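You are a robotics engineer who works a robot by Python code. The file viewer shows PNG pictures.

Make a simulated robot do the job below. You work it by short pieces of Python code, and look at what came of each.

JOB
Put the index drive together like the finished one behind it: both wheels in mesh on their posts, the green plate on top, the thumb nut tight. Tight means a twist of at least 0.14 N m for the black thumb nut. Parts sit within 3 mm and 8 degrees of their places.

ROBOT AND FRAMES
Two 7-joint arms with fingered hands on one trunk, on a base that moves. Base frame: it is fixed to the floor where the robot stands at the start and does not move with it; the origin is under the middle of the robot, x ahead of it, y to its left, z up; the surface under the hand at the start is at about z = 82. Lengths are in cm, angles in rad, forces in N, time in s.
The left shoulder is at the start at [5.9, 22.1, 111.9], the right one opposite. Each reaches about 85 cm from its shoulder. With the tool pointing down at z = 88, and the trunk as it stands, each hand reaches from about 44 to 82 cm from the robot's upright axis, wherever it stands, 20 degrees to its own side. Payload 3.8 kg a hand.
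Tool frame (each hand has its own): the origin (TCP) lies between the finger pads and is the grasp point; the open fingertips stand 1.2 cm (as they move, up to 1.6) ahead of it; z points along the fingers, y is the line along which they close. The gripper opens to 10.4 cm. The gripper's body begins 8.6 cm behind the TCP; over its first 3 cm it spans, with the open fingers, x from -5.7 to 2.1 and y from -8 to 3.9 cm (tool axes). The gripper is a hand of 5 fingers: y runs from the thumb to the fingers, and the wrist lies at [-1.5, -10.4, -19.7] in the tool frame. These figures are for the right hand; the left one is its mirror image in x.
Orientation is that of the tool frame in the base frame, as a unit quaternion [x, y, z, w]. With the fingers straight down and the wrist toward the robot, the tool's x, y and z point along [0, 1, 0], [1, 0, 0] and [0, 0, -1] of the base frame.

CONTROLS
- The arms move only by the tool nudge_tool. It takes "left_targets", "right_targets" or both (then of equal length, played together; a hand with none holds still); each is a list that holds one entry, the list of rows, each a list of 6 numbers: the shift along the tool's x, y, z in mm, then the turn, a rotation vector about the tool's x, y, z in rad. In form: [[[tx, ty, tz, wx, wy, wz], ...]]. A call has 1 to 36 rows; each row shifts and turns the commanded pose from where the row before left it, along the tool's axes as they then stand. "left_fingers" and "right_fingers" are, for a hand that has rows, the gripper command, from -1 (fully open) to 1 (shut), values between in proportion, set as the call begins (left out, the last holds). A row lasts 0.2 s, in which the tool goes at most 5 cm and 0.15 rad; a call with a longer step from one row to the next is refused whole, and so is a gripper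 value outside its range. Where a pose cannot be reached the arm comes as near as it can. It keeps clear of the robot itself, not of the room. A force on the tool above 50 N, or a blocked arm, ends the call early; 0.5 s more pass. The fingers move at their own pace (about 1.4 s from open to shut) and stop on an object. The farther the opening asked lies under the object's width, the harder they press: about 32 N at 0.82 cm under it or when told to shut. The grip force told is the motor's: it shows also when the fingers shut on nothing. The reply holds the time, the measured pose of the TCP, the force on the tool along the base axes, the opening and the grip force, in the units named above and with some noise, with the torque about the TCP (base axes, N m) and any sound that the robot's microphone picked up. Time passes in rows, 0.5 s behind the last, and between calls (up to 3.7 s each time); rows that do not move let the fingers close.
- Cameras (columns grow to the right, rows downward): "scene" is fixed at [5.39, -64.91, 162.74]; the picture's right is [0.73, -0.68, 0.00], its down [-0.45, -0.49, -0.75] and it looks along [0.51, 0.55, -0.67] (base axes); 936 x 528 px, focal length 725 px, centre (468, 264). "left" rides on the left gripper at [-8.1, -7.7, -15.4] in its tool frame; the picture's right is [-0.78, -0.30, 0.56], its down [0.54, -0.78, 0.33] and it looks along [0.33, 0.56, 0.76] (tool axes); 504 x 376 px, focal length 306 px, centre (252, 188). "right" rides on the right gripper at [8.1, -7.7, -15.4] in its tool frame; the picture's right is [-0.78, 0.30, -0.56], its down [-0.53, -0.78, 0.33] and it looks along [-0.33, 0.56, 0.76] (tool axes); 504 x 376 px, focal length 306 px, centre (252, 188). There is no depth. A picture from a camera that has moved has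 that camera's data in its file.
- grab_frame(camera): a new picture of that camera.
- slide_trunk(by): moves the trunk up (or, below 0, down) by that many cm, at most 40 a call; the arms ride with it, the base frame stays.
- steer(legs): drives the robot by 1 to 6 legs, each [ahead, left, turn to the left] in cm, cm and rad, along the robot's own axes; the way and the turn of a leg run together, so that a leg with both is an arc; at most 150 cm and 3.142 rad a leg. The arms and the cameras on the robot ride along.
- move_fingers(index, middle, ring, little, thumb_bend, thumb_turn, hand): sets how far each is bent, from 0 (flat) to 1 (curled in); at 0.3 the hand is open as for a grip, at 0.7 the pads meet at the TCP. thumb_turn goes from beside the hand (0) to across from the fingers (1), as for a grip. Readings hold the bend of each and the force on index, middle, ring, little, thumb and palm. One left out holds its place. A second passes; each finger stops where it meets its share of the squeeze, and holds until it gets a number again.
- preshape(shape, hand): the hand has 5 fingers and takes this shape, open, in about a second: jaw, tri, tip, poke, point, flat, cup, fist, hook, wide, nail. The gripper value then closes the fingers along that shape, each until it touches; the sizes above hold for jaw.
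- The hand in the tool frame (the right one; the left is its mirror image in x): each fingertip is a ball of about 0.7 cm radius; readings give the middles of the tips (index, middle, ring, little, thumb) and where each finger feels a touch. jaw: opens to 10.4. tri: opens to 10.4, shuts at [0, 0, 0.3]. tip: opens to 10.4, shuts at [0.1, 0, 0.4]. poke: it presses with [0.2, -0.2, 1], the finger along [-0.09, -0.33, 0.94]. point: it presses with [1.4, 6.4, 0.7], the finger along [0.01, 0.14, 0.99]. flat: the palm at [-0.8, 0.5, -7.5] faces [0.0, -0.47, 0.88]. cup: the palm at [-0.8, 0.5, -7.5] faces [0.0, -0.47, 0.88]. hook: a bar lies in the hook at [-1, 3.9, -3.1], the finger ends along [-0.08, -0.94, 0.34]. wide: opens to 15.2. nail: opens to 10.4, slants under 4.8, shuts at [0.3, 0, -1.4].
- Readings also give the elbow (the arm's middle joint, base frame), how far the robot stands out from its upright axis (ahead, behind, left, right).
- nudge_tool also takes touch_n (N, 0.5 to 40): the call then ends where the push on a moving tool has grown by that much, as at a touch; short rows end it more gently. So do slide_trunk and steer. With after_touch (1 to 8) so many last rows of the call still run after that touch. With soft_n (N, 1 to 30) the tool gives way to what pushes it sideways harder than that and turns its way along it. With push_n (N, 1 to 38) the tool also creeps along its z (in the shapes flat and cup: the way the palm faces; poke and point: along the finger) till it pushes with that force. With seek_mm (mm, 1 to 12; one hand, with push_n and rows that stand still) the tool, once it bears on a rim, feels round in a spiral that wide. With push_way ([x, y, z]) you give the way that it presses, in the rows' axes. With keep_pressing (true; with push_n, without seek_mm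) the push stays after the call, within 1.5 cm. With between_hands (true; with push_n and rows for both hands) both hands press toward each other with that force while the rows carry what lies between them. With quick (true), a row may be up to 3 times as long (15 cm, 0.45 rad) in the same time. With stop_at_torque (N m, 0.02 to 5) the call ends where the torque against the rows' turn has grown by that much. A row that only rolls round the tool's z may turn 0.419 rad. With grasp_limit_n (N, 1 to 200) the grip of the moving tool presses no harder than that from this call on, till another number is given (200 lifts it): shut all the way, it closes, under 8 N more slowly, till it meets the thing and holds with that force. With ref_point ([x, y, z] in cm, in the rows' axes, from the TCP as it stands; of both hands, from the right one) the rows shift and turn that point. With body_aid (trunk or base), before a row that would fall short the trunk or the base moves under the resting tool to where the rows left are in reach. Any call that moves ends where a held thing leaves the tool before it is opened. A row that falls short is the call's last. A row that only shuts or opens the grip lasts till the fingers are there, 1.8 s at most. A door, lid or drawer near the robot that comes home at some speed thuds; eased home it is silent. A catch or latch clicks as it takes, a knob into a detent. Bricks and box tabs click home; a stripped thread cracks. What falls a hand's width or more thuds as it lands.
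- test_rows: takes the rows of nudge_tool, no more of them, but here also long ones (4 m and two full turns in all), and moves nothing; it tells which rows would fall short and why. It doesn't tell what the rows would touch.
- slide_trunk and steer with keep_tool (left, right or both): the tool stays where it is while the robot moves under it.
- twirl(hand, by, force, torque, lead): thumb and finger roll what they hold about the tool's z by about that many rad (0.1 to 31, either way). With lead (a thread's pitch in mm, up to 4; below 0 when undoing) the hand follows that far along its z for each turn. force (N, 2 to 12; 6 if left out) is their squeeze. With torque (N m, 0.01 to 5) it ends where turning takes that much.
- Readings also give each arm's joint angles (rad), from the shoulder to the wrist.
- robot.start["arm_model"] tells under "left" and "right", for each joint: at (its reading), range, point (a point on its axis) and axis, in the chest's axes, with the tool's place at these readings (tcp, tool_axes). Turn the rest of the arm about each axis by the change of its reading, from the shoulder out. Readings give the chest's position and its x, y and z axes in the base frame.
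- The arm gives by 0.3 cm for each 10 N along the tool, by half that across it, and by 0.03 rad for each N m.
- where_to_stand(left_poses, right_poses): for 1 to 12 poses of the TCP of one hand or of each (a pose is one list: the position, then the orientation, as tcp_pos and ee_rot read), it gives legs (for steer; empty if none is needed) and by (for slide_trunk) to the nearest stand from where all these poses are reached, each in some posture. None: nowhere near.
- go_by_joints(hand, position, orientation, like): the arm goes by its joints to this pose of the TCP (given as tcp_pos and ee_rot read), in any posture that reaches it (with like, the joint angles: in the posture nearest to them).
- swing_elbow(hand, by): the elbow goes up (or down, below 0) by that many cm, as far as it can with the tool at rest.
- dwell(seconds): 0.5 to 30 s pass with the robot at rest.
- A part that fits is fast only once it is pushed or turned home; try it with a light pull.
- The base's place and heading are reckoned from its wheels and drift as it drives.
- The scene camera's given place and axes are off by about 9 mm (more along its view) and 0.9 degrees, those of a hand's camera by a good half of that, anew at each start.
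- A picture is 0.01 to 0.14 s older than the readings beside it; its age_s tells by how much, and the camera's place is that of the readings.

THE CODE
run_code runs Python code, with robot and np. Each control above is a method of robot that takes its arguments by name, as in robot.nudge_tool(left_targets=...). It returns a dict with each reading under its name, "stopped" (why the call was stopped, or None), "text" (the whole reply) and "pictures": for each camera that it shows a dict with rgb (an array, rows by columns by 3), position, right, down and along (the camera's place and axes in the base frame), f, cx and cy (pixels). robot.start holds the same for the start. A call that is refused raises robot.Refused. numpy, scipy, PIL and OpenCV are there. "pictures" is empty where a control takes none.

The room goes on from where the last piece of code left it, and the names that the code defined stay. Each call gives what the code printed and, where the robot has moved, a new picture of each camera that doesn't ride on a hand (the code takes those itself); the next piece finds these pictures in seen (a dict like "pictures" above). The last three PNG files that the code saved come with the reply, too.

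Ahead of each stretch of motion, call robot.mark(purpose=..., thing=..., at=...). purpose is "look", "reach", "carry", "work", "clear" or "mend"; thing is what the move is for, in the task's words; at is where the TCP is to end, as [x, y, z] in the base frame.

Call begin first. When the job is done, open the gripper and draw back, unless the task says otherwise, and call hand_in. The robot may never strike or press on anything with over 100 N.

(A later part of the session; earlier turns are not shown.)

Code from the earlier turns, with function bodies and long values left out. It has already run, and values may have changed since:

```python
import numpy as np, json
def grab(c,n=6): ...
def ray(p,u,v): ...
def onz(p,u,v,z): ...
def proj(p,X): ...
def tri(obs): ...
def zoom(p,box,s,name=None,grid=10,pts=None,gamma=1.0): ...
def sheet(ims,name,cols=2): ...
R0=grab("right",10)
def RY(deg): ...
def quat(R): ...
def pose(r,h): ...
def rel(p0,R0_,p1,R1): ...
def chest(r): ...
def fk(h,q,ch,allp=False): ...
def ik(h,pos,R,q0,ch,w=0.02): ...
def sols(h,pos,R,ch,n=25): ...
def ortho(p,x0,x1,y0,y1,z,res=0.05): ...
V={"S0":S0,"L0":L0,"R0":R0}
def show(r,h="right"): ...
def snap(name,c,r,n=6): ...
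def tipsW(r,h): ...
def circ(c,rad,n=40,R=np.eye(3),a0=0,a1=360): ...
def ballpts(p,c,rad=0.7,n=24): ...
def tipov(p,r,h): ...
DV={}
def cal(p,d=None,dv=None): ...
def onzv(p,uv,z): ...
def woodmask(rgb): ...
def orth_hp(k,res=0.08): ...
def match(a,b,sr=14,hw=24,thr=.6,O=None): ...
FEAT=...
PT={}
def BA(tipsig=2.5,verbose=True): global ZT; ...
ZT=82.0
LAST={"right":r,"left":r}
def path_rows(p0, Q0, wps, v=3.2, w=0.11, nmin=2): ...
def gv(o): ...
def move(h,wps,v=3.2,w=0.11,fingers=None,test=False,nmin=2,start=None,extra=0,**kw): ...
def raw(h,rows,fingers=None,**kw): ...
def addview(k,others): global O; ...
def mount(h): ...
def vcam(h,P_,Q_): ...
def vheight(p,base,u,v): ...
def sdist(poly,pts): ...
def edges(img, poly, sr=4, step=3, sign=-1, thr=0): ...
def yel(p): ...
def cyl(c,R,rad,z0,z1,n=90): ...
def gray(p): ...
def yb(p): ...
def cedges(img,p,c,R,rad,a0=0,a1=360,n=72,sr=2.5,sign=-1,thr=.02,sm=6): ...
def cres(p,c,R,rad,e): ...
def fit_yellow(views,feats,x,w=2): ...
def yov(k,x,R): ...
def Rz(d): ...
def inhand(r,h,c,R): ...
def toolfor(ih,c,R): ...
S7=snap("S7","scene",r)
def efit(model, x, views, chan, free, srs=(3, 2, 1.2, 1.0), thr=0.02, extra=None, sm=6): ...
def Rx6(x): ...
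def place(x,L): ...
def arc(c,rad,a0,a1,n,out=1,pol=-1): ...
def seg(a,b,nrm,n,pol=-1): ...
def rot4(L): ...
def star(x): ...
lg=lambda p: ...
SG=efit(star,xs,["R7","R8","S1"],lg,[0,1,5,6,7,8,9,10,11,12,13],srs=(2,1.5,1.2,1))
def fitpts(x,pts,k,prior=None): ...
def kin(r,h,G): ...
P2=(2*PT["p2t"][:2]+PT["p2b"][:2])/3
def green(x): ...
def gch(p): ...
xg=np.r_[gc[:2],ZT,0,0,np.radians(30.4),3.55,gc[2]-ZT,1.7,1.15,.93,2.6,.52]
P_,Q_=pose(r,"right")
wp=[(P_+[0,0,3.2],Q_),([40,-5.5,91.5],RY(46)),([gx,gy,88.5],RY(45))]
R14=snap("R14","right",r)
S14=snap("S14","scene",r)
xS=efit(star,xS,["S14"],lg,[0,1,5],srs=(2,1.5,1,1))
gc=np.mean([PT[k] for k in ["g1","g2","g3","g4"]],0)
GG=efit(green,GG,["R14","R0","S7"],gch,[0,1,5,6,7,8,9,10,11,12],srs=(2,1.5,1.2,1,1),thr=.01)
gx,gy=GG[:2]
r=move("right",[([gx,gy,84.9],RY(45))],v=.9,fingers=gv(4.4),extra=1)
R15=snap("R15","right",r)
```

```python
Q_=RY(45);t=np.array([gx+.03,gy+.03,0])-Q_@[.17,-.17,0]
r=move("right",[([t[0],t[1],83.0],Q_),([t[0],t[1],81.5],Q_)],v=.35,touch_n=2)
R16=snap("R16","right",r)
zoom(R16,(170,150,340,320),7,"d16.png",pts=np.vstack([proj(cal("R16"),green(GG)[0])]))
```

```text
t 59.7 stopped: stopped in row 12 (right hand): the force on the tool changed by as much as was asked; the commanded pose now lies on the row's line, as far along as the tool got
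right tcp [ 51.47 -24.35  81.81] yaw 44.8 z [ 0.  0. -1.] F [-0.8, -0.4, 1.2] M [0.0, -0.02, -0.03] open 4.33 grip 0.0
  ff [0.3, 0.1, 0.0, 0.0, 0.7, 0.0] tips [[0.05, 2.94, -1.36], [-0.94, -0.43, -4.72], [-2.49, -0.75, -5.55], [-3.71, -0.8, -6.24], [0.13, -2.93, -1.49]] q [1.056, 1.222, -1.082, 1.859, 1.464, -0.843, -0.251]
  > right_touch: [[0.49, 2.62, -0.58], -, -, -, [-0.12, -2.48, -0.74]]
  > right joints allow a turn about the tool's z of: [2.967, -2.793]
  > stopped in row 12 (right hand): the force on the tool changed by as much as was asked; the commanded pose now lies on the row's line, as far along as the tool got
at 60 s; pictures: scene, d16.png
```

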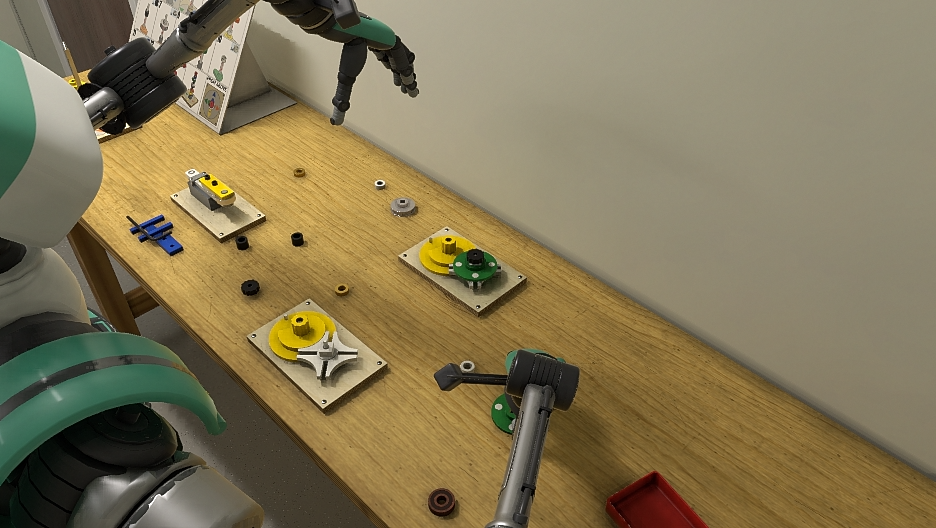

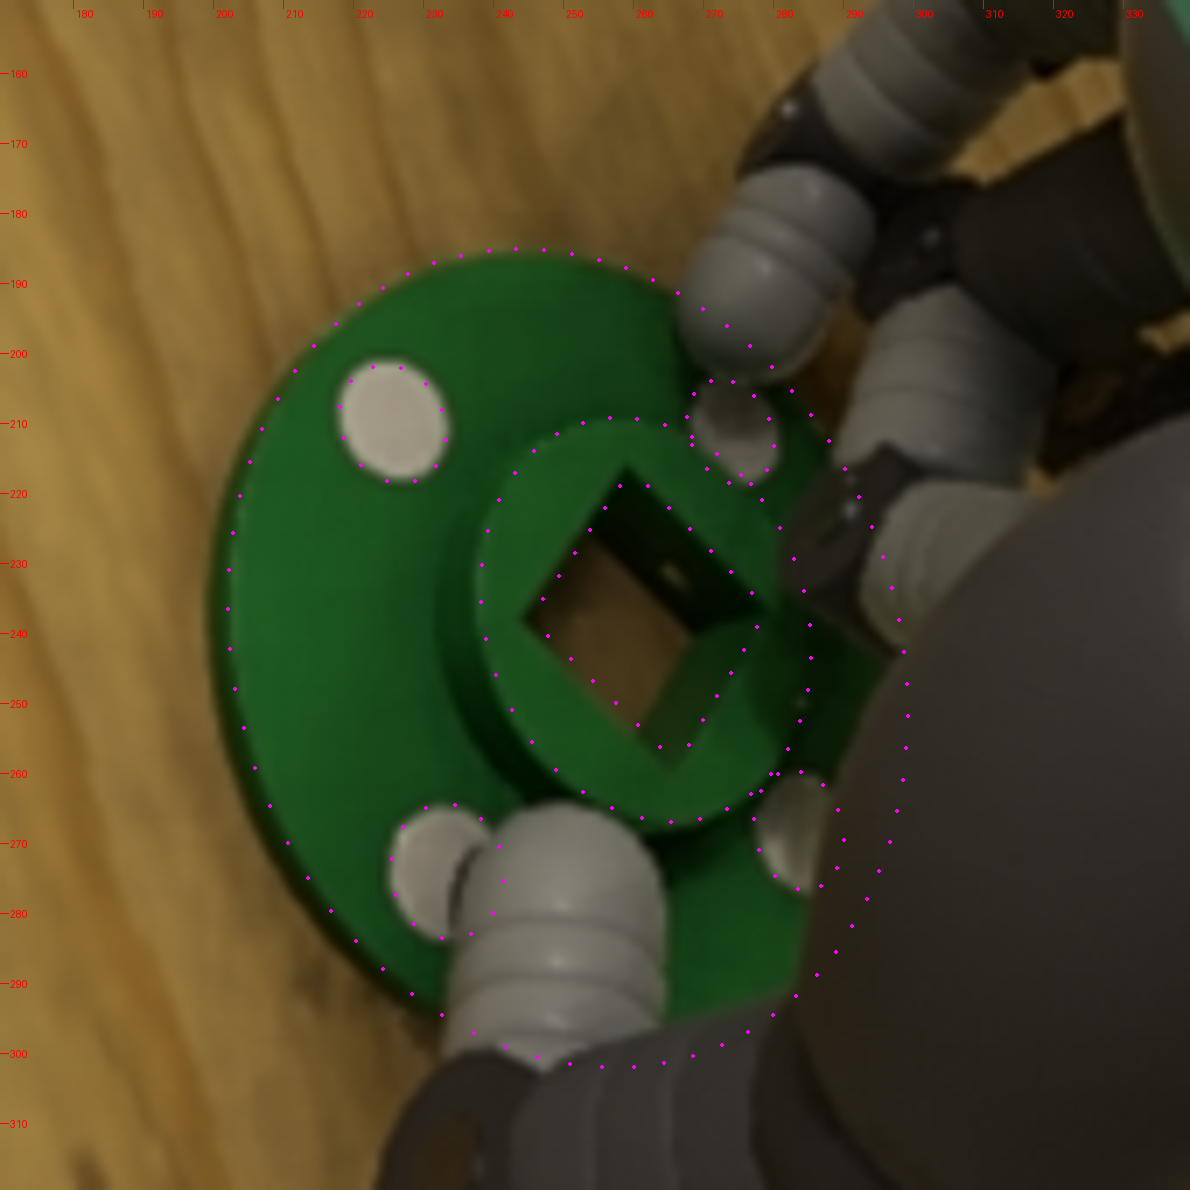

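```python
r=raw("right",[[0]*6]*3,fingers=1,grasp_limit_n=6,push_n=2)
R17=snap("R17","right",r)
zoom(R17,(170,150,340,320),7,"d17.png",pts=np.vstack([proj(cal("R17"),green(GG)[0])]))
```

```text
t 61.0 stopped: None
right tcp [ 51.46 -24.35  81.78] yaw 44.8 z [ 0.  0. -1.] F [-0.8, 0.2, 1.1] M [-0.01, -0.02, 0.0] open 2.9 grip 5.7
  ff [4.3, 0.1, 0.0, 0.0, 4.0, 0.0] tips [[0.35, 1.71, -1.39], [-0.93, -0.37, -4.75], [-2.53, -0.69, -5.63], [-3.71, -0.8, -6.24], [0.08, -2.69, -1.45]] q [1.056, 1.222, -1.082, 1.859, 1.464, -0.841, -0.251]
  > right_touch: [[0.26, 1.36, -1.19], -, -, -, [0.05, -2.1, -1.24]]
  > right joints allow a turn about the tool's z of: [2.967, -2.793]
at 61 s; pictures: scene, d17.png
```

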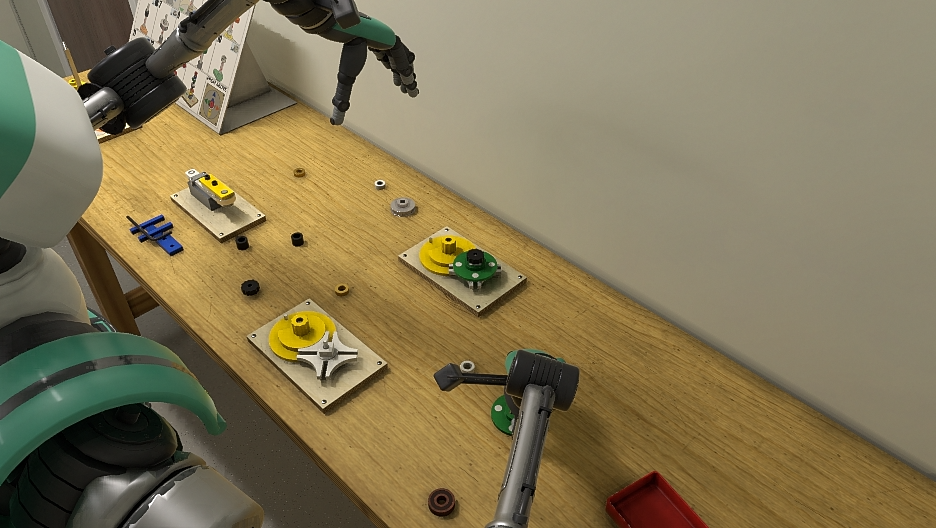

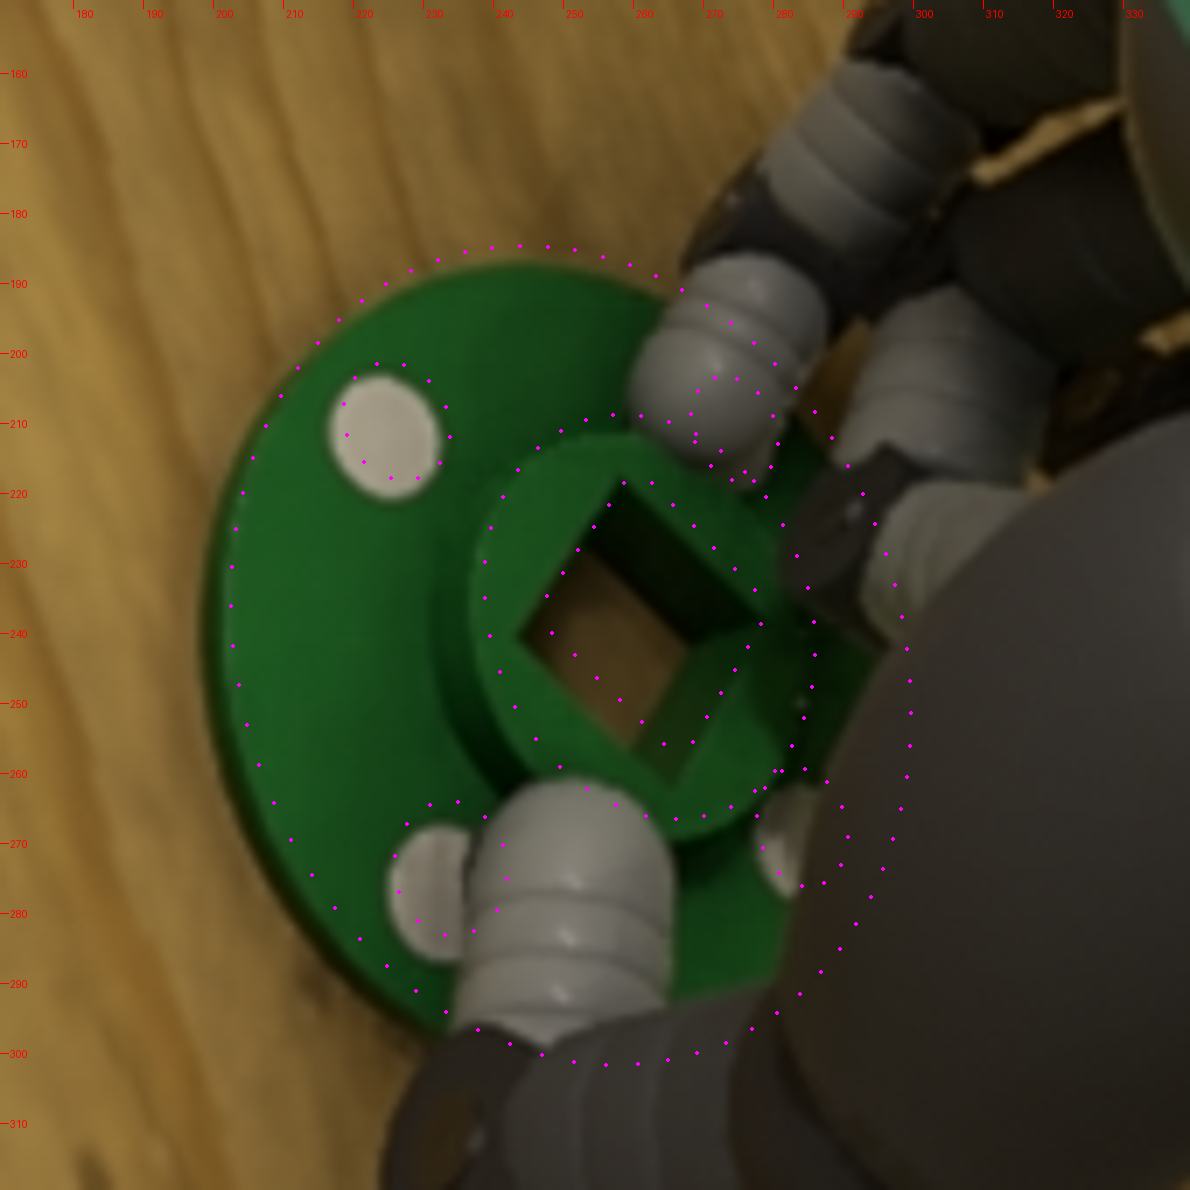

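```python
x17=efit(green,GG,["R17"],gch,[0,1,5],srs=(4,3,2,1),thr=.01);print(x17[:3],np.degrees(x17[3:6]))
IH=inhand(R17["r"],"right",x17[:3],Rx6(x17))
robot.mark(purpose="carry",thing="green plate",at=list(toolfor(IH,[*P2,85.2],Rz(48))[0]))
r=raw("right",[[0,0,-4,0,0,0],[0,0,-8,0,0,0],[0,0,-8,0,0,0],[0,0,-8,0,0,0]])
R18=snap("R18","right",r)
x18=kin(r,"right",GG);print(x18[:3],np.degrees(x18[3:6]))
x18=efit(green,x18,["R18"],gch,range(6),srs=(4,3,2,1,1),thr=.01);print(x18[:3],np.degrees(x18[3:6]))
zoom(R18,(170,150,340,320),7,"d18.png",pts=np.vstack([proj(cal("R18"),green(x18)[0])]))
```

```text
efit n {'R17': 104} med 0.289
[ 50.97 -24.55  82.11] [ 0.    0.   31.99]
t 62.3 stopped: None
right tcp [ 51.4  -24.49  84.5 ] yaw 44.8 z [ 0.  0. -1.] F [0.9, 0.2, -0.1] M [-0.02, 0.0, 0.01] open 2.75 grip 5.6
  ff [7.4, 0.0, 0.0, 0.1, 7.3, 0.1] tips [[0.27, 1.9, -1.29], [-0.91, -0.36, -5.82], [-2.54, -0.58, -6.37], [-3.72, -0.52, -6.96], [0.24, -2.49, -1.4]] q [1.089, 1.237, -1.051, 1.885, 1.491, -0.899, -0.236]
  > right_touch: [[0.14, 1.4, -1.21], -, -, -, [0.06, -1.88, -1.12]]
  > right joints allow a turn about the tool's z of: [2.967, -2.793]
[ 50.91 -24.69  84.83] [-0.    0.   31.99]
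efit n {'R18': 99} med 0.286
[ 51.28 -24.57  84.84] [-1.64 -1.21 30.83]
at 62 s; pictures: scene, d18.png
```

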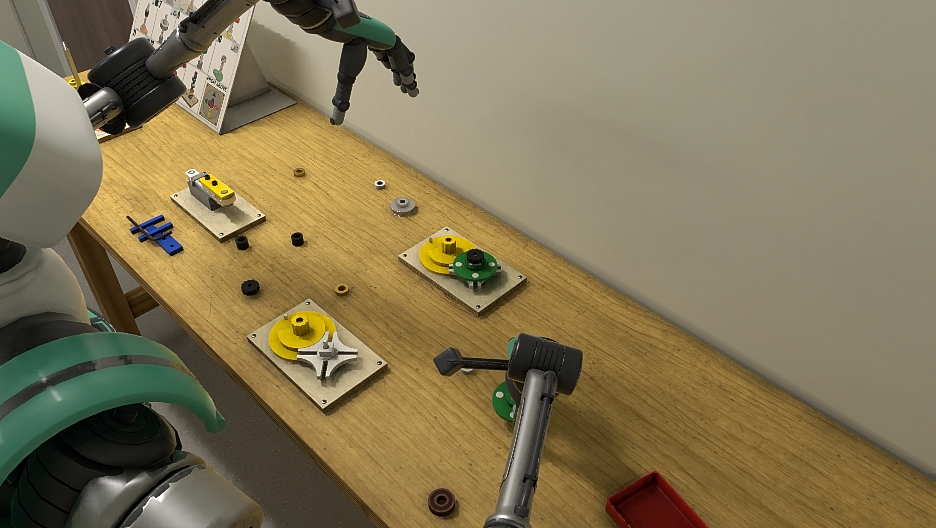

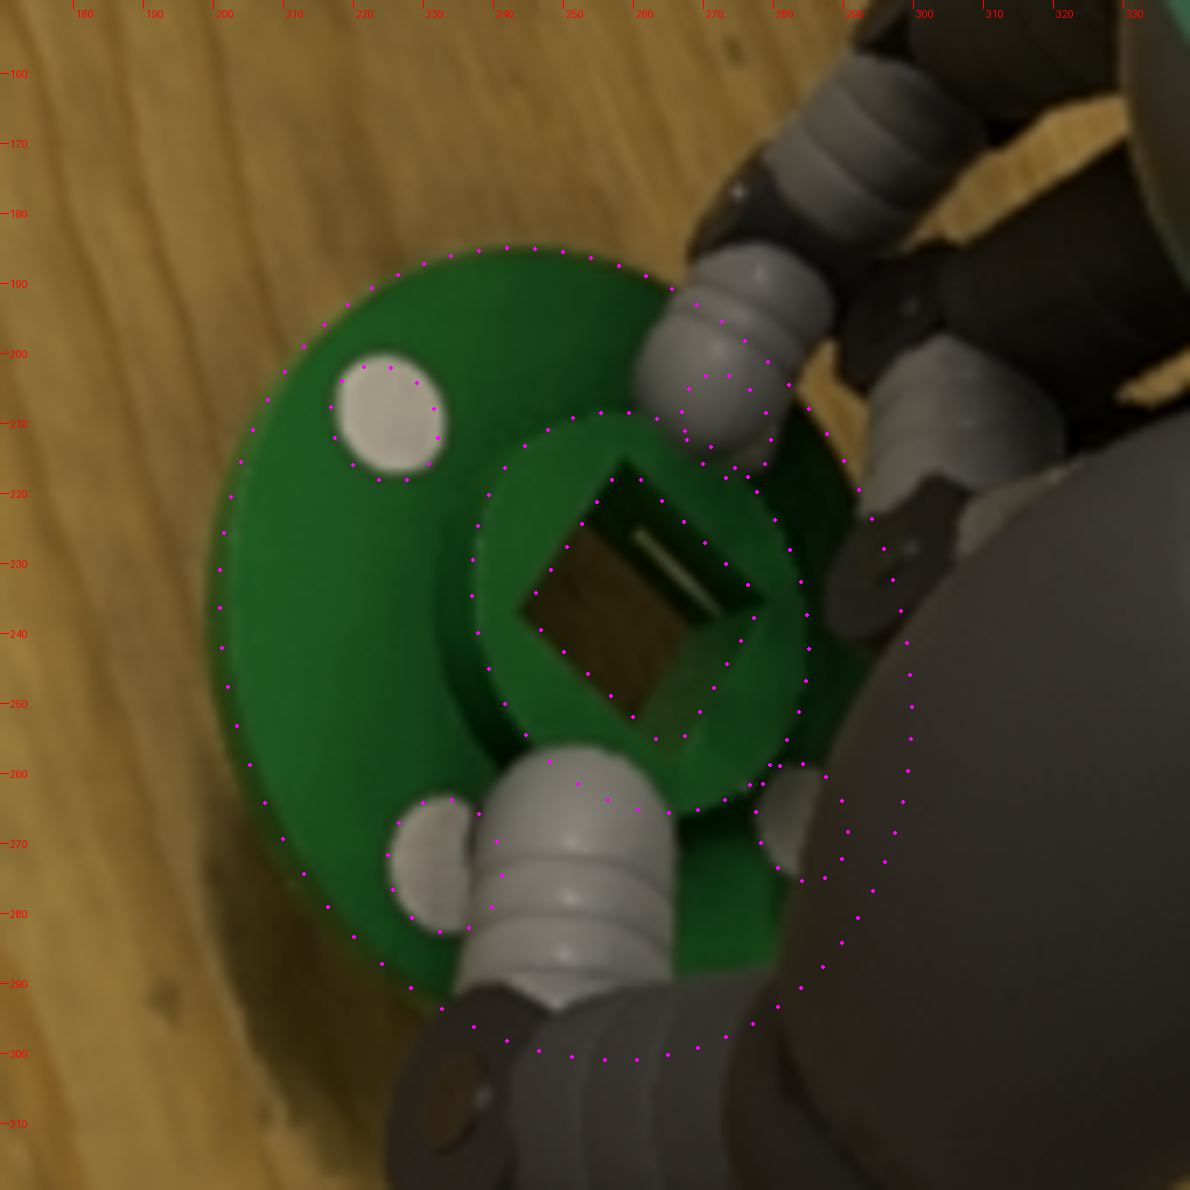

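```python
def green2(x):
    Rg,z1,Rh,z2,hs,rd,dr=x[6:13]
    L=[arc([0,0,z2],Rh,0,350,36,1,-1)]+rot4([seg([hs,-hs,z2],[hs,hs,z2],[-1,0,0],9),arc([rd,0,z1+.04],dr,0,345,24,1,-1)])
    L.append(arc([0,0,z1],Rg,0,355,72,1,-1))
    return place(x,L)
gG=lambda p:p["rgb"][...,1].astype(float)/60
G2=GG.copy();G2[2]=ZT
G2=efit(green2,G2,["R14","R15","R16","S7"],gG,[0,1,5,6,7,8,9,10,11,12],srs=(2,1.5,1.2,1,1),thr=.02);print(G2,np.degrees(G2[5]))
x=efit(green2,G2,["R16"],gG,range(6),srs=(1.5,1,1),thr=.02);print("check R16",x[:3],np.degrees(x[3:6]))
x=G2.copy();x[:6]=x18[:6]
x18=efit(green2,x,["R18"],gG,range(6),srs=(2,1.5,1,1),thr=.02);print(x18[:3],np.degrees(x18[3:6]))
IH=inhand(R18["r"],"right",x18[:3],Rx6(x18))
P2=(2*PT["p2t"][:2]+PT["p2b"][:2])/3;print(P2,PT["p2t"],ZT)
wp=[toolfor(IH,[48.5,-20,88.2],Rz(34)),toolfor(IH,[39.5,-5,89.3],Rz(45)),toolfor(IH,[*P2,88.2],Rz(48))]
print(move("right",wp+[toolfor(IH,[*P2,85.1],Rz(48))],test=True))
r=move("right",wp,v=2.4,extra=1)
R19=snap("R19","right",r);S19=snap("S19","scene",r)
x19=kin(r,"right",G2);print(x19[:3],np.degrees(x19[3:6]))
x19=efit(green2,x19,["R19"],gG,range(6),srs=(4,3,2,1,1),thr=.02);print(x19[:3],np.degrees(x19[3:6]))
xb=efit(green2,x19,["R19","S19"],gG,range(6),srs=(2,1,1),thr=.02);print(xb[:3],np.degrees(xb[3:6]))
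sheet([zoom(R19,(160,150,320,320),6,pts=proj(cal("R19"),green2(x19)[0])),zoom(S19,(285,300,365,380),12,pts=proj(cal("S19"),green2(x19)[0]))],"d19.png")
```

```text
efit n {'R14': 196, 'R15': 87, 'R16': 148, 'S7': 197} med 0.197
[ 51.17 -24.43  82.11   0.     0.     0.53   3.45   0.47   1.69   1.14   0.91   2.6    0.51] 30.42470567110122
efit n {'R16': 168} med 0.195
check R16 [ 51.12 -24.44  82.13] [ 0.02 -0.12 30.39]
efit n {'R18': 137} med 0.131
[ 51.29 -24.55  84.84] [-0.53 -0.86 30.5 ]
[37.1  -0.88] [37.08 -0.88 87.38] 82.11174061979237
('every row is in reach', 13)
t 65.7 stopped: None
right tcp [37.18 -0.54 87.95] yaw 62.3 z [-0.02  0.   -1.  ] F [0.3, -0.1, -0.7] M [-0.01, -0.01, -0.02] open 2.79 grip 5.9
  ff [7.1, 0.0, 0.0, 0.0, 7.1, 0.0] tips [[0.27, 1.9, -1.29], [-0.86, -0.28, -5.89], [-2.48, -0.41, -6.53], [-3.72, -0.52, -6.96], [-0.01, -2.49, -1.56]] q [1.185, 0.824, -1.182, 2.307, 1.098, -1.168, 0.312]
  > right_touch: [[0.09, 1.46, -1.1], -, -, -, [-0.1, -1.87, -1.09]]
  > right joints allow a turn about the tool's z of: [2.269, -3.491]
[37.1  -0.63 88.3 ] [-0.22  0.17 48.03]
efit n {'R19': 128} med 0.19
[37.29 -0.76 88.21] [-1.25 -0.26 50.63]
efit n {'R19': 128, 'S19': 86} med 0.298
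[37.26 -0.76 88.23] [-1.19 -0.02 50.7 ]
at 66 s; pictures: scene, d19.png
```

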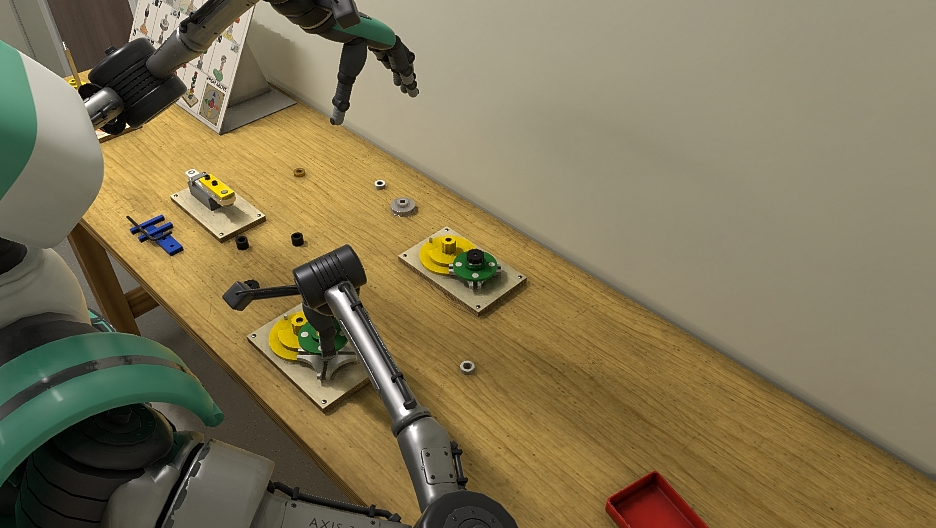

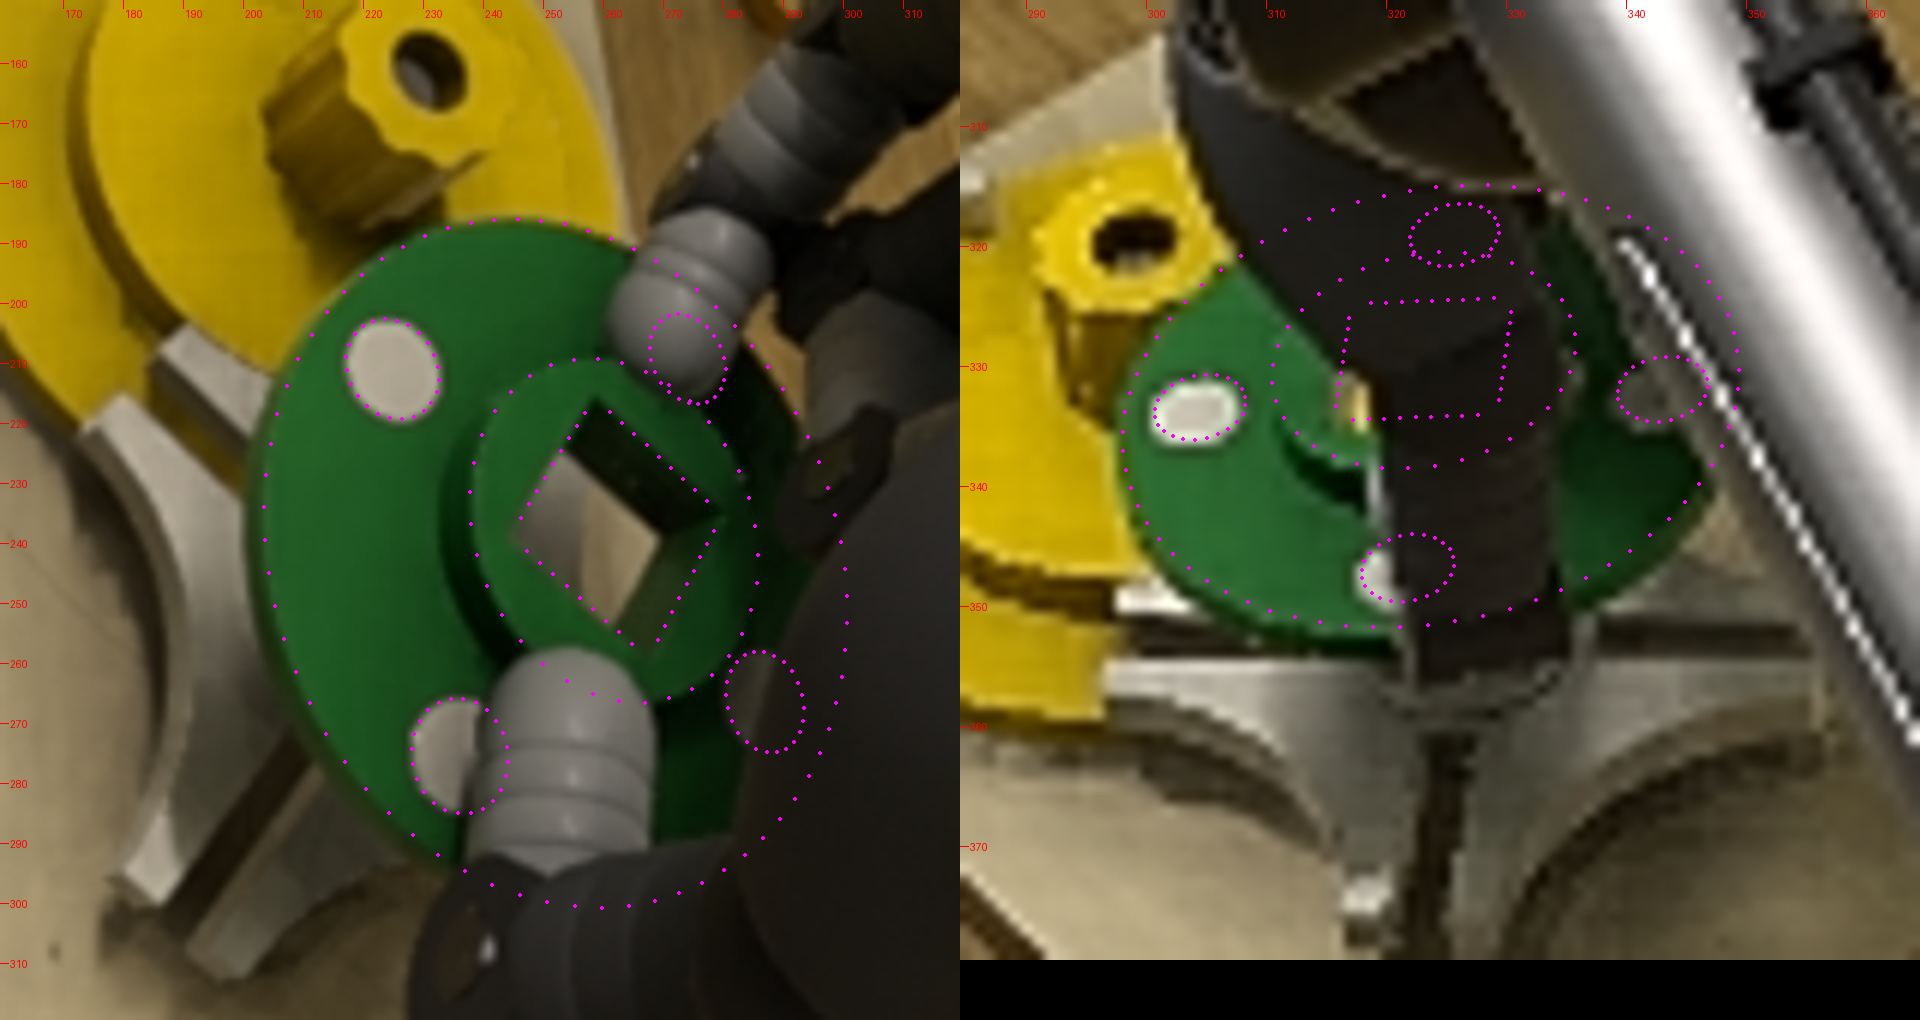

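```python
FEAT["yh2"].append(("R19",231.1,161.2));addview("R19",["S1","R4","R11"]);BA(verbose=False);print(DV["R19"],ZT,PT["p2t"],PT["p2b"],PT["yh2"])
P2=(2*PT["p2t"][:2]+PT["p2b"][:2])/3
xS[2]=PT["p2b"][2]
xS=efit(star,xS,["S14","R19"],lg,[0,1,2,5],srs=(1.5,1,1));print("star",xS[:3],np.degrees(xS[3:6]))
x19=efit(green2,x19,["R19"],gG,range(6),srs=(2,1,1),thr=.02);print(x19[:3],np.degrees(x19[3:6]))
xb=efit(green2,x19,["R19","S19"],gG,range(6),srs=(2,1,1),thr=.02);print(xb[:3],np.degrees(xb[3:6]))
IH=inhand(R19["r"],"right",(x19[:3]+xb[:3])/2,Rx6((x19+xb)/2))
C2=(P2+xS[:2])/2;SY=np.degrees(xS[5])
r=move("right",[toolfor(IH,[*C2,87.4],Rz(SY+.5)),toolfor(IH,[*C2,xS[2]+2.0+.3],Rz(SY))],v=.4,w=.03,touch_n=2)
R20=snap("R20","right",r);S20=snap("S20","scene",r)
x20=kin(r,"right",G2);print("kin",x20[:3],np.degrees(x20[3:6]))
addview("R20",["S1","R4","R11"]);BA(verbose=False);print(DV["R20"],PT["p2t"])
x20=efit(green2,x20,["R20"],gG,range(6),srs=(3,2,1,1),thr=.02);print(x20[:3],np.degrees(x20[3:6]))
sheet([zoom(R20,(160,140,320,320),6,pts=np.vstack([proj(cal("R20"),green2(x20)[0]),proj(cal("R20"),star(xS)[0])])),zoom(R20,(230,200,295,270),14,gamma=.7,pts=proj(cal("R20"),[PT["p2t"]]))],"d20.png")
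```

```text
{'S1': 63, 'R4': 64, 'R11': 66}
[-0.08  0.    0.   -0.    0.    0.  ] 82.11070104974033 [37.1  -0.87 87.38] [37.15 -0.88 84.05] [36.77  5.05 87.16]
efit n {'S14': 145, 'R19': 53} med 0.194
star [37.15 -0.87 84.19] [ 0.    0.   47.94]
efit n {'R19': 124} med 0.178
[37.18 -0.74 88.18] [-1.21 -0.49 50.58]
efit n {'R19': 125, 'S19': 100} med 0.186
[37.21 -0.72 88.13] [-0.96 -0.27 50.64]
t 67.4 stopped: None
right tcp [37.12 -0.76 86.17] yaw 59.4 z [-0.02  0.02 -1.  ] F [0.2, 0.8, -0.1] M [-0.01, 0.01, -0.01] open 2.65 grip 6.2
  ff [7.5, 0.0, 0.1, 0.0, 7.5, 0.1] tips [[0.27, 1.9, -1.29], [-0.86, -0.28, -5.89], [-2.48, -0.41, -6.53], [-3.72, -0.52, -6.96], [-0.08, -2.55, -1.39]] q [1.136, 0.848, -1.197, 2.318, 1.026, -1.127, 0.361]
  > right_touch: [[0.17, 1.43, -1.06], -, -, -, [-0.15, -1.84, -1.17]]
  > right joints allow a turn about the tool's z of: [2.269, -3.491]
kin [37.13 -0.95 86.37] [ 0.02 -0.04 47.63]
{'S1': 55, 'R4': 51, 'R11': 54}
[ 0.    0.    0.09  0.   -0.    0.  ] [37.1  -0.86 87.36]
efit n {'R20': 135} med 0.136
[37.12 -0.95 86.46] [ 1.02 -0.94 47.25]
at 67 s; pictures: scene, d20.png
```

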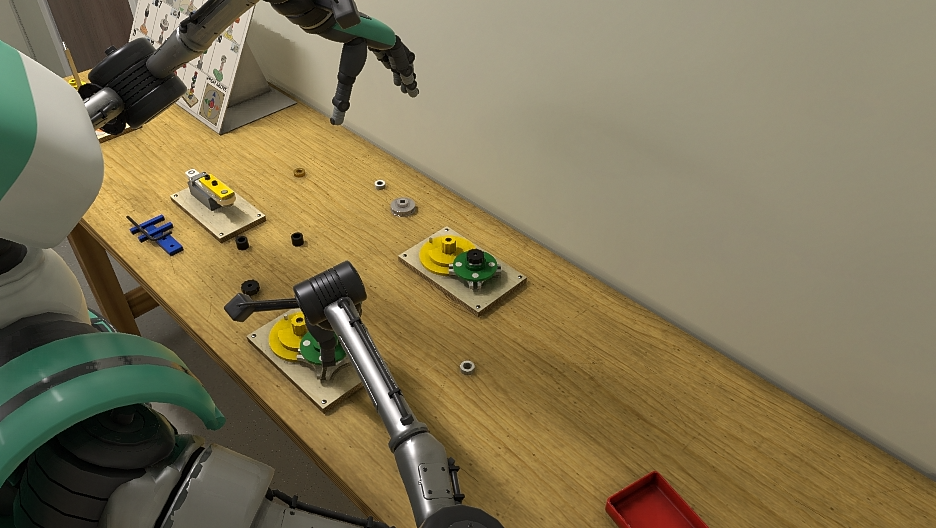

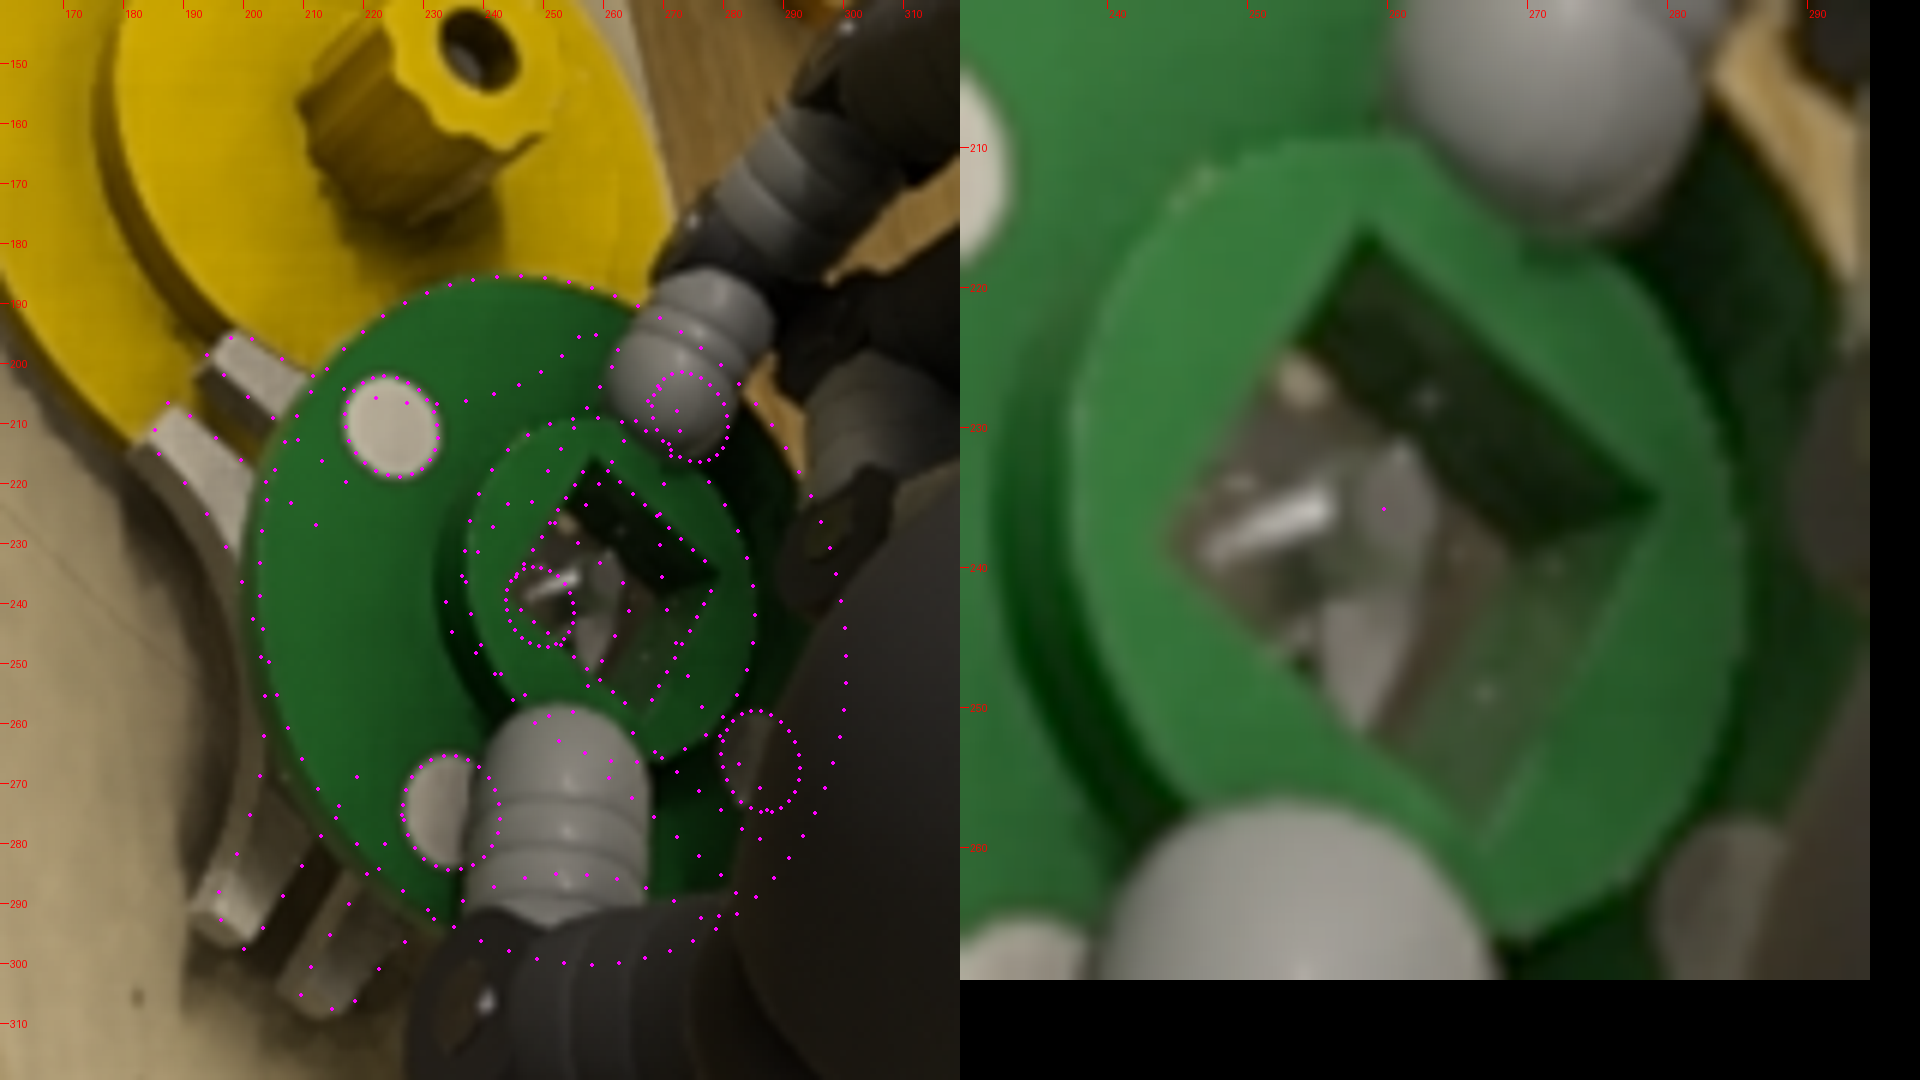

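```python
xm=x20.copy();xm[3:5]*=.6
IH=inhand(R20["r"],"right",xm[:3],Rx6(xm))
C2=np.array([37.13,-.88])
r=move("right",[toolfor(IH,[*C2,86.3],Rz(47.9)),toolfor(IH,[*C2,84.95],Rz(47.9))],v=.17,w=.02,touch_n=3)
R21=snap("R21","right",r);S21=snap("S21","scene",r)
x21=kin(r,"right",G2);print("kin",x21[:3],np.degrees(x21[3:6]))
x21=efit(green2,x21,["R21"],gG,range(6),srs=(3,2,1,1),thr=.02);print(x21[:3],np.degrees(x21[3:6]))
sheet([zoom(R21,(160,140,320,320),6,pts=np.vstack([proj(cal("R21"),green2(x21)[0])])),zoom(R21,(230,200,295,270),14,gamma=.7,pts=proj(cal("R21"),[PT["p2t"]]))],"d21.png")
```

```text
t 70.1 stopped: None
right tcp [37.18 -0.76 84.82] yaw 60.5 z [-0.03  0.01 -1.  ] F [0.6, 0.1, 2.2] M [-0.04, -0.01, -0.02] open 2.65 grip 5.9
  ff [7.9, 0.1, 0.0, 0.1, 8.1, 0.0] tips [[0.27, 1.9, -1.29], [-0.86, -0.28, -5.89], [-2.48, -0.41, -6.53], [-3.72, -0.52, -6.96], [-0.08, -2.55, -1.39]] q [1.119, 0.836, -1.216, 2.29, 1.016, -1.114, 0.332]
  > right_touch: [[0.11, 1.48, -1.07], -, -, -, [-0.11, -1.88, -1.09]]
  > right joints allow a turn about the tool's z of: [1.222, -3.491]
kin [37.18 -0.95 85.11] [ 0.09  0.05 48.35]
efit n {'R21': 105} med 0.173
[37.16 -0.95 85.12] [ 0.38 -0.24 48.23]
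at 70 s; pictures: scene, d21.png
```

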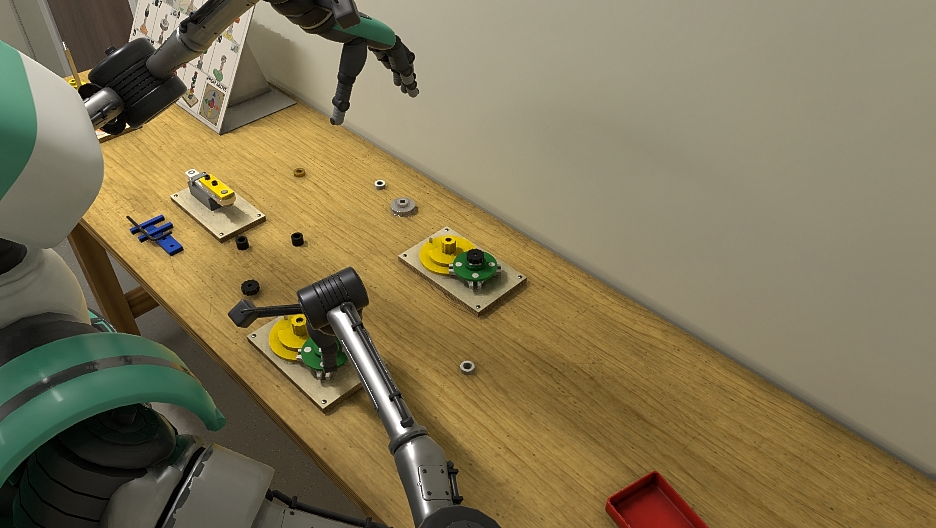

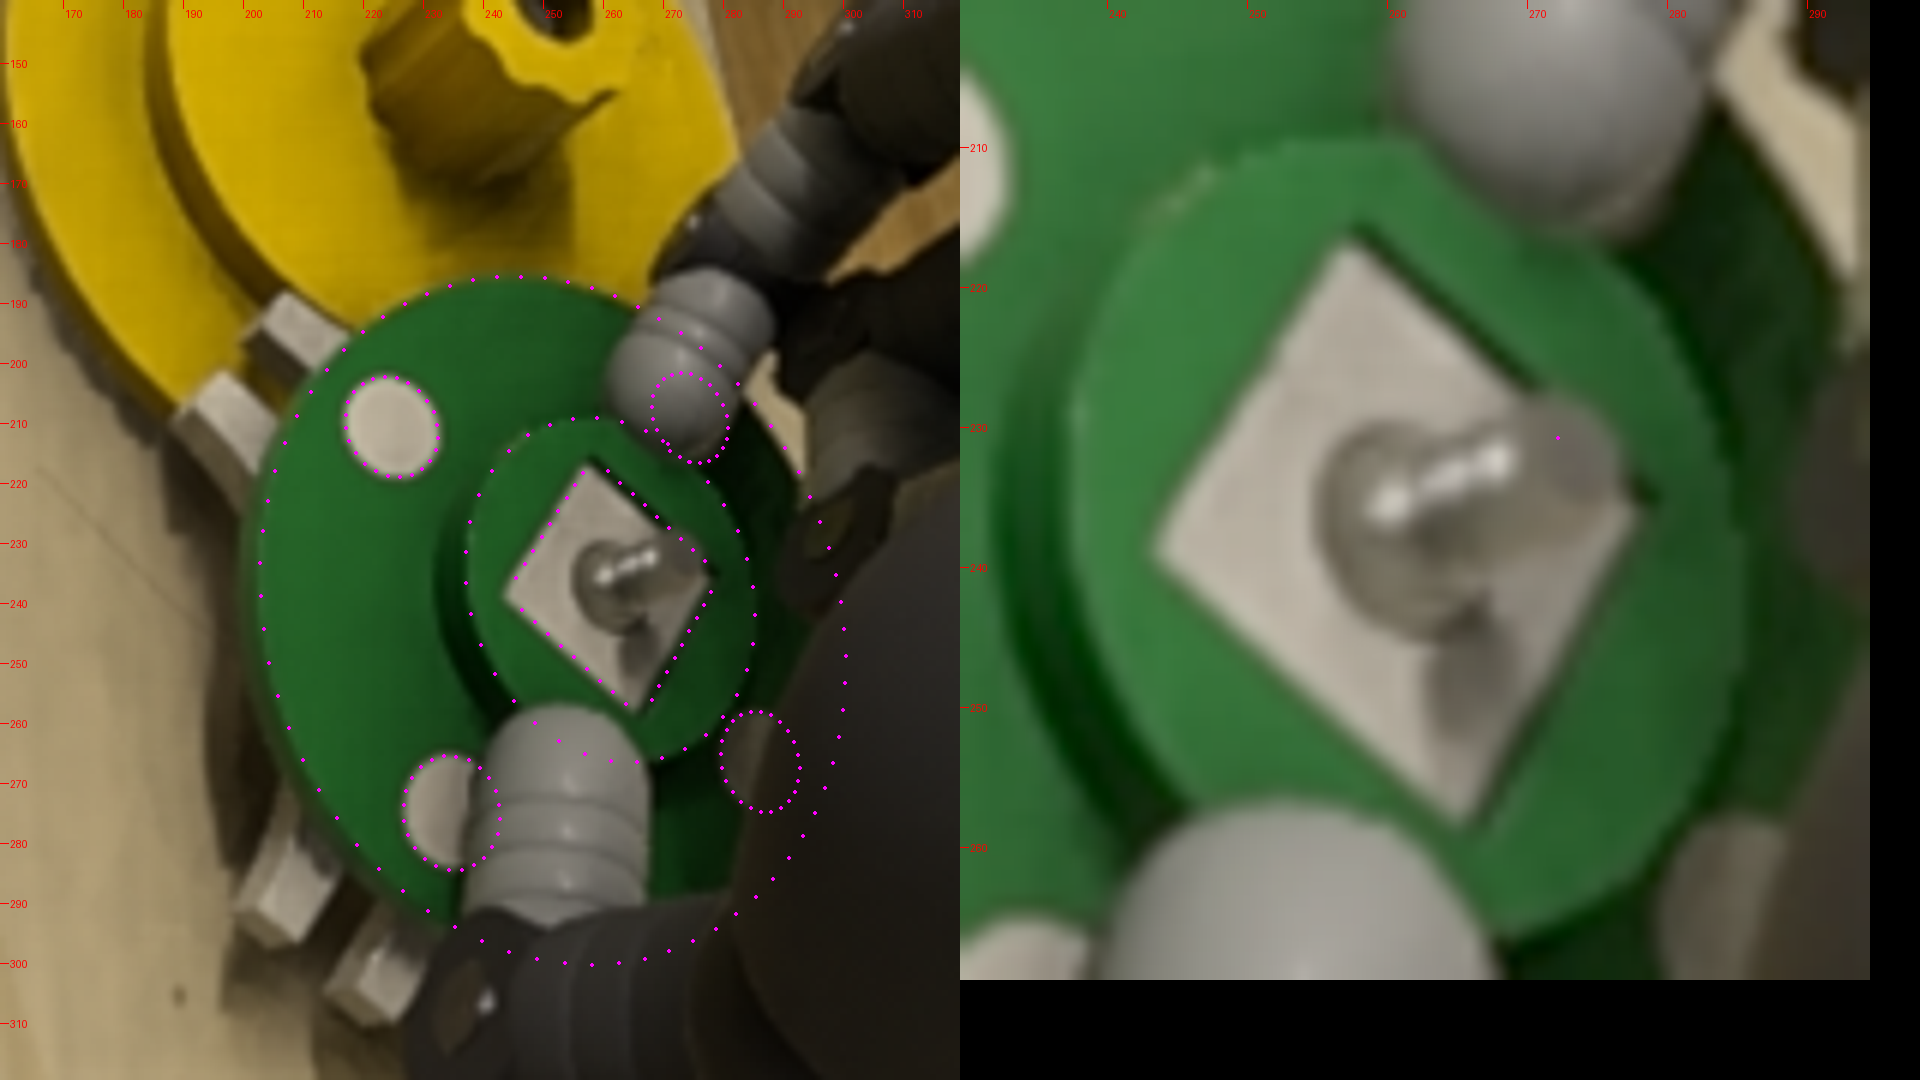

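```python
nut=PT["nut"].copy();print(nut,ZT,PT["mn"],PT["mg1"])
def nov(k,c,z0,z1,R=1.35): return proj(cal(k),np.vstack([circ([c[0],c[1],z1],R,30),circ([c[0],c[1],z0],R,30),circ([c[0],c[1],z1],.3,10),circ([c[0],c[1],ZT],.8,12)]))
ims=[]
for k in ["R4","R5","R6","R13","S14","R21"]:
    u,v=proj(cal(k),nut).astype(int);print(k,u,v)
    ims.append(zoom(V[k],(u-25,v-20,u+25,v+30),12,gamma=.45,pts=nov(k,nut,nut[2]-.8,nut[2])))
sheet(ims,"n.png",3)
P_,Q_=pose(LAST["right"],"right")
for y in [60,70,80,90,100]:
    print(y,move("right",[(P_+[0,0,5],Q_),([36.5,12,91],RY((y+60)/2)),([nut[0],nut[1],88],RY(y)),([nut[0],nut[1],83.3],RY(y))],test=True))
```

```text
[36.55 19.87 83.46] 82.09049496669857 [64.65 -1.32 87.69] [62.72  0.46 85.59]
R4 127 74
R5 199 103
R6 205 76
R13 150 -14
S14 249 285
R21 204 6
60 ('every row is in reach', 13)
70 ('every row is in reach', 13)
80 ('every row is in reach', 13)
90 ('every row is in reach', 13)
100 ('every row is in reach', 13)
at 70 s; pictures: scene, n.png
```

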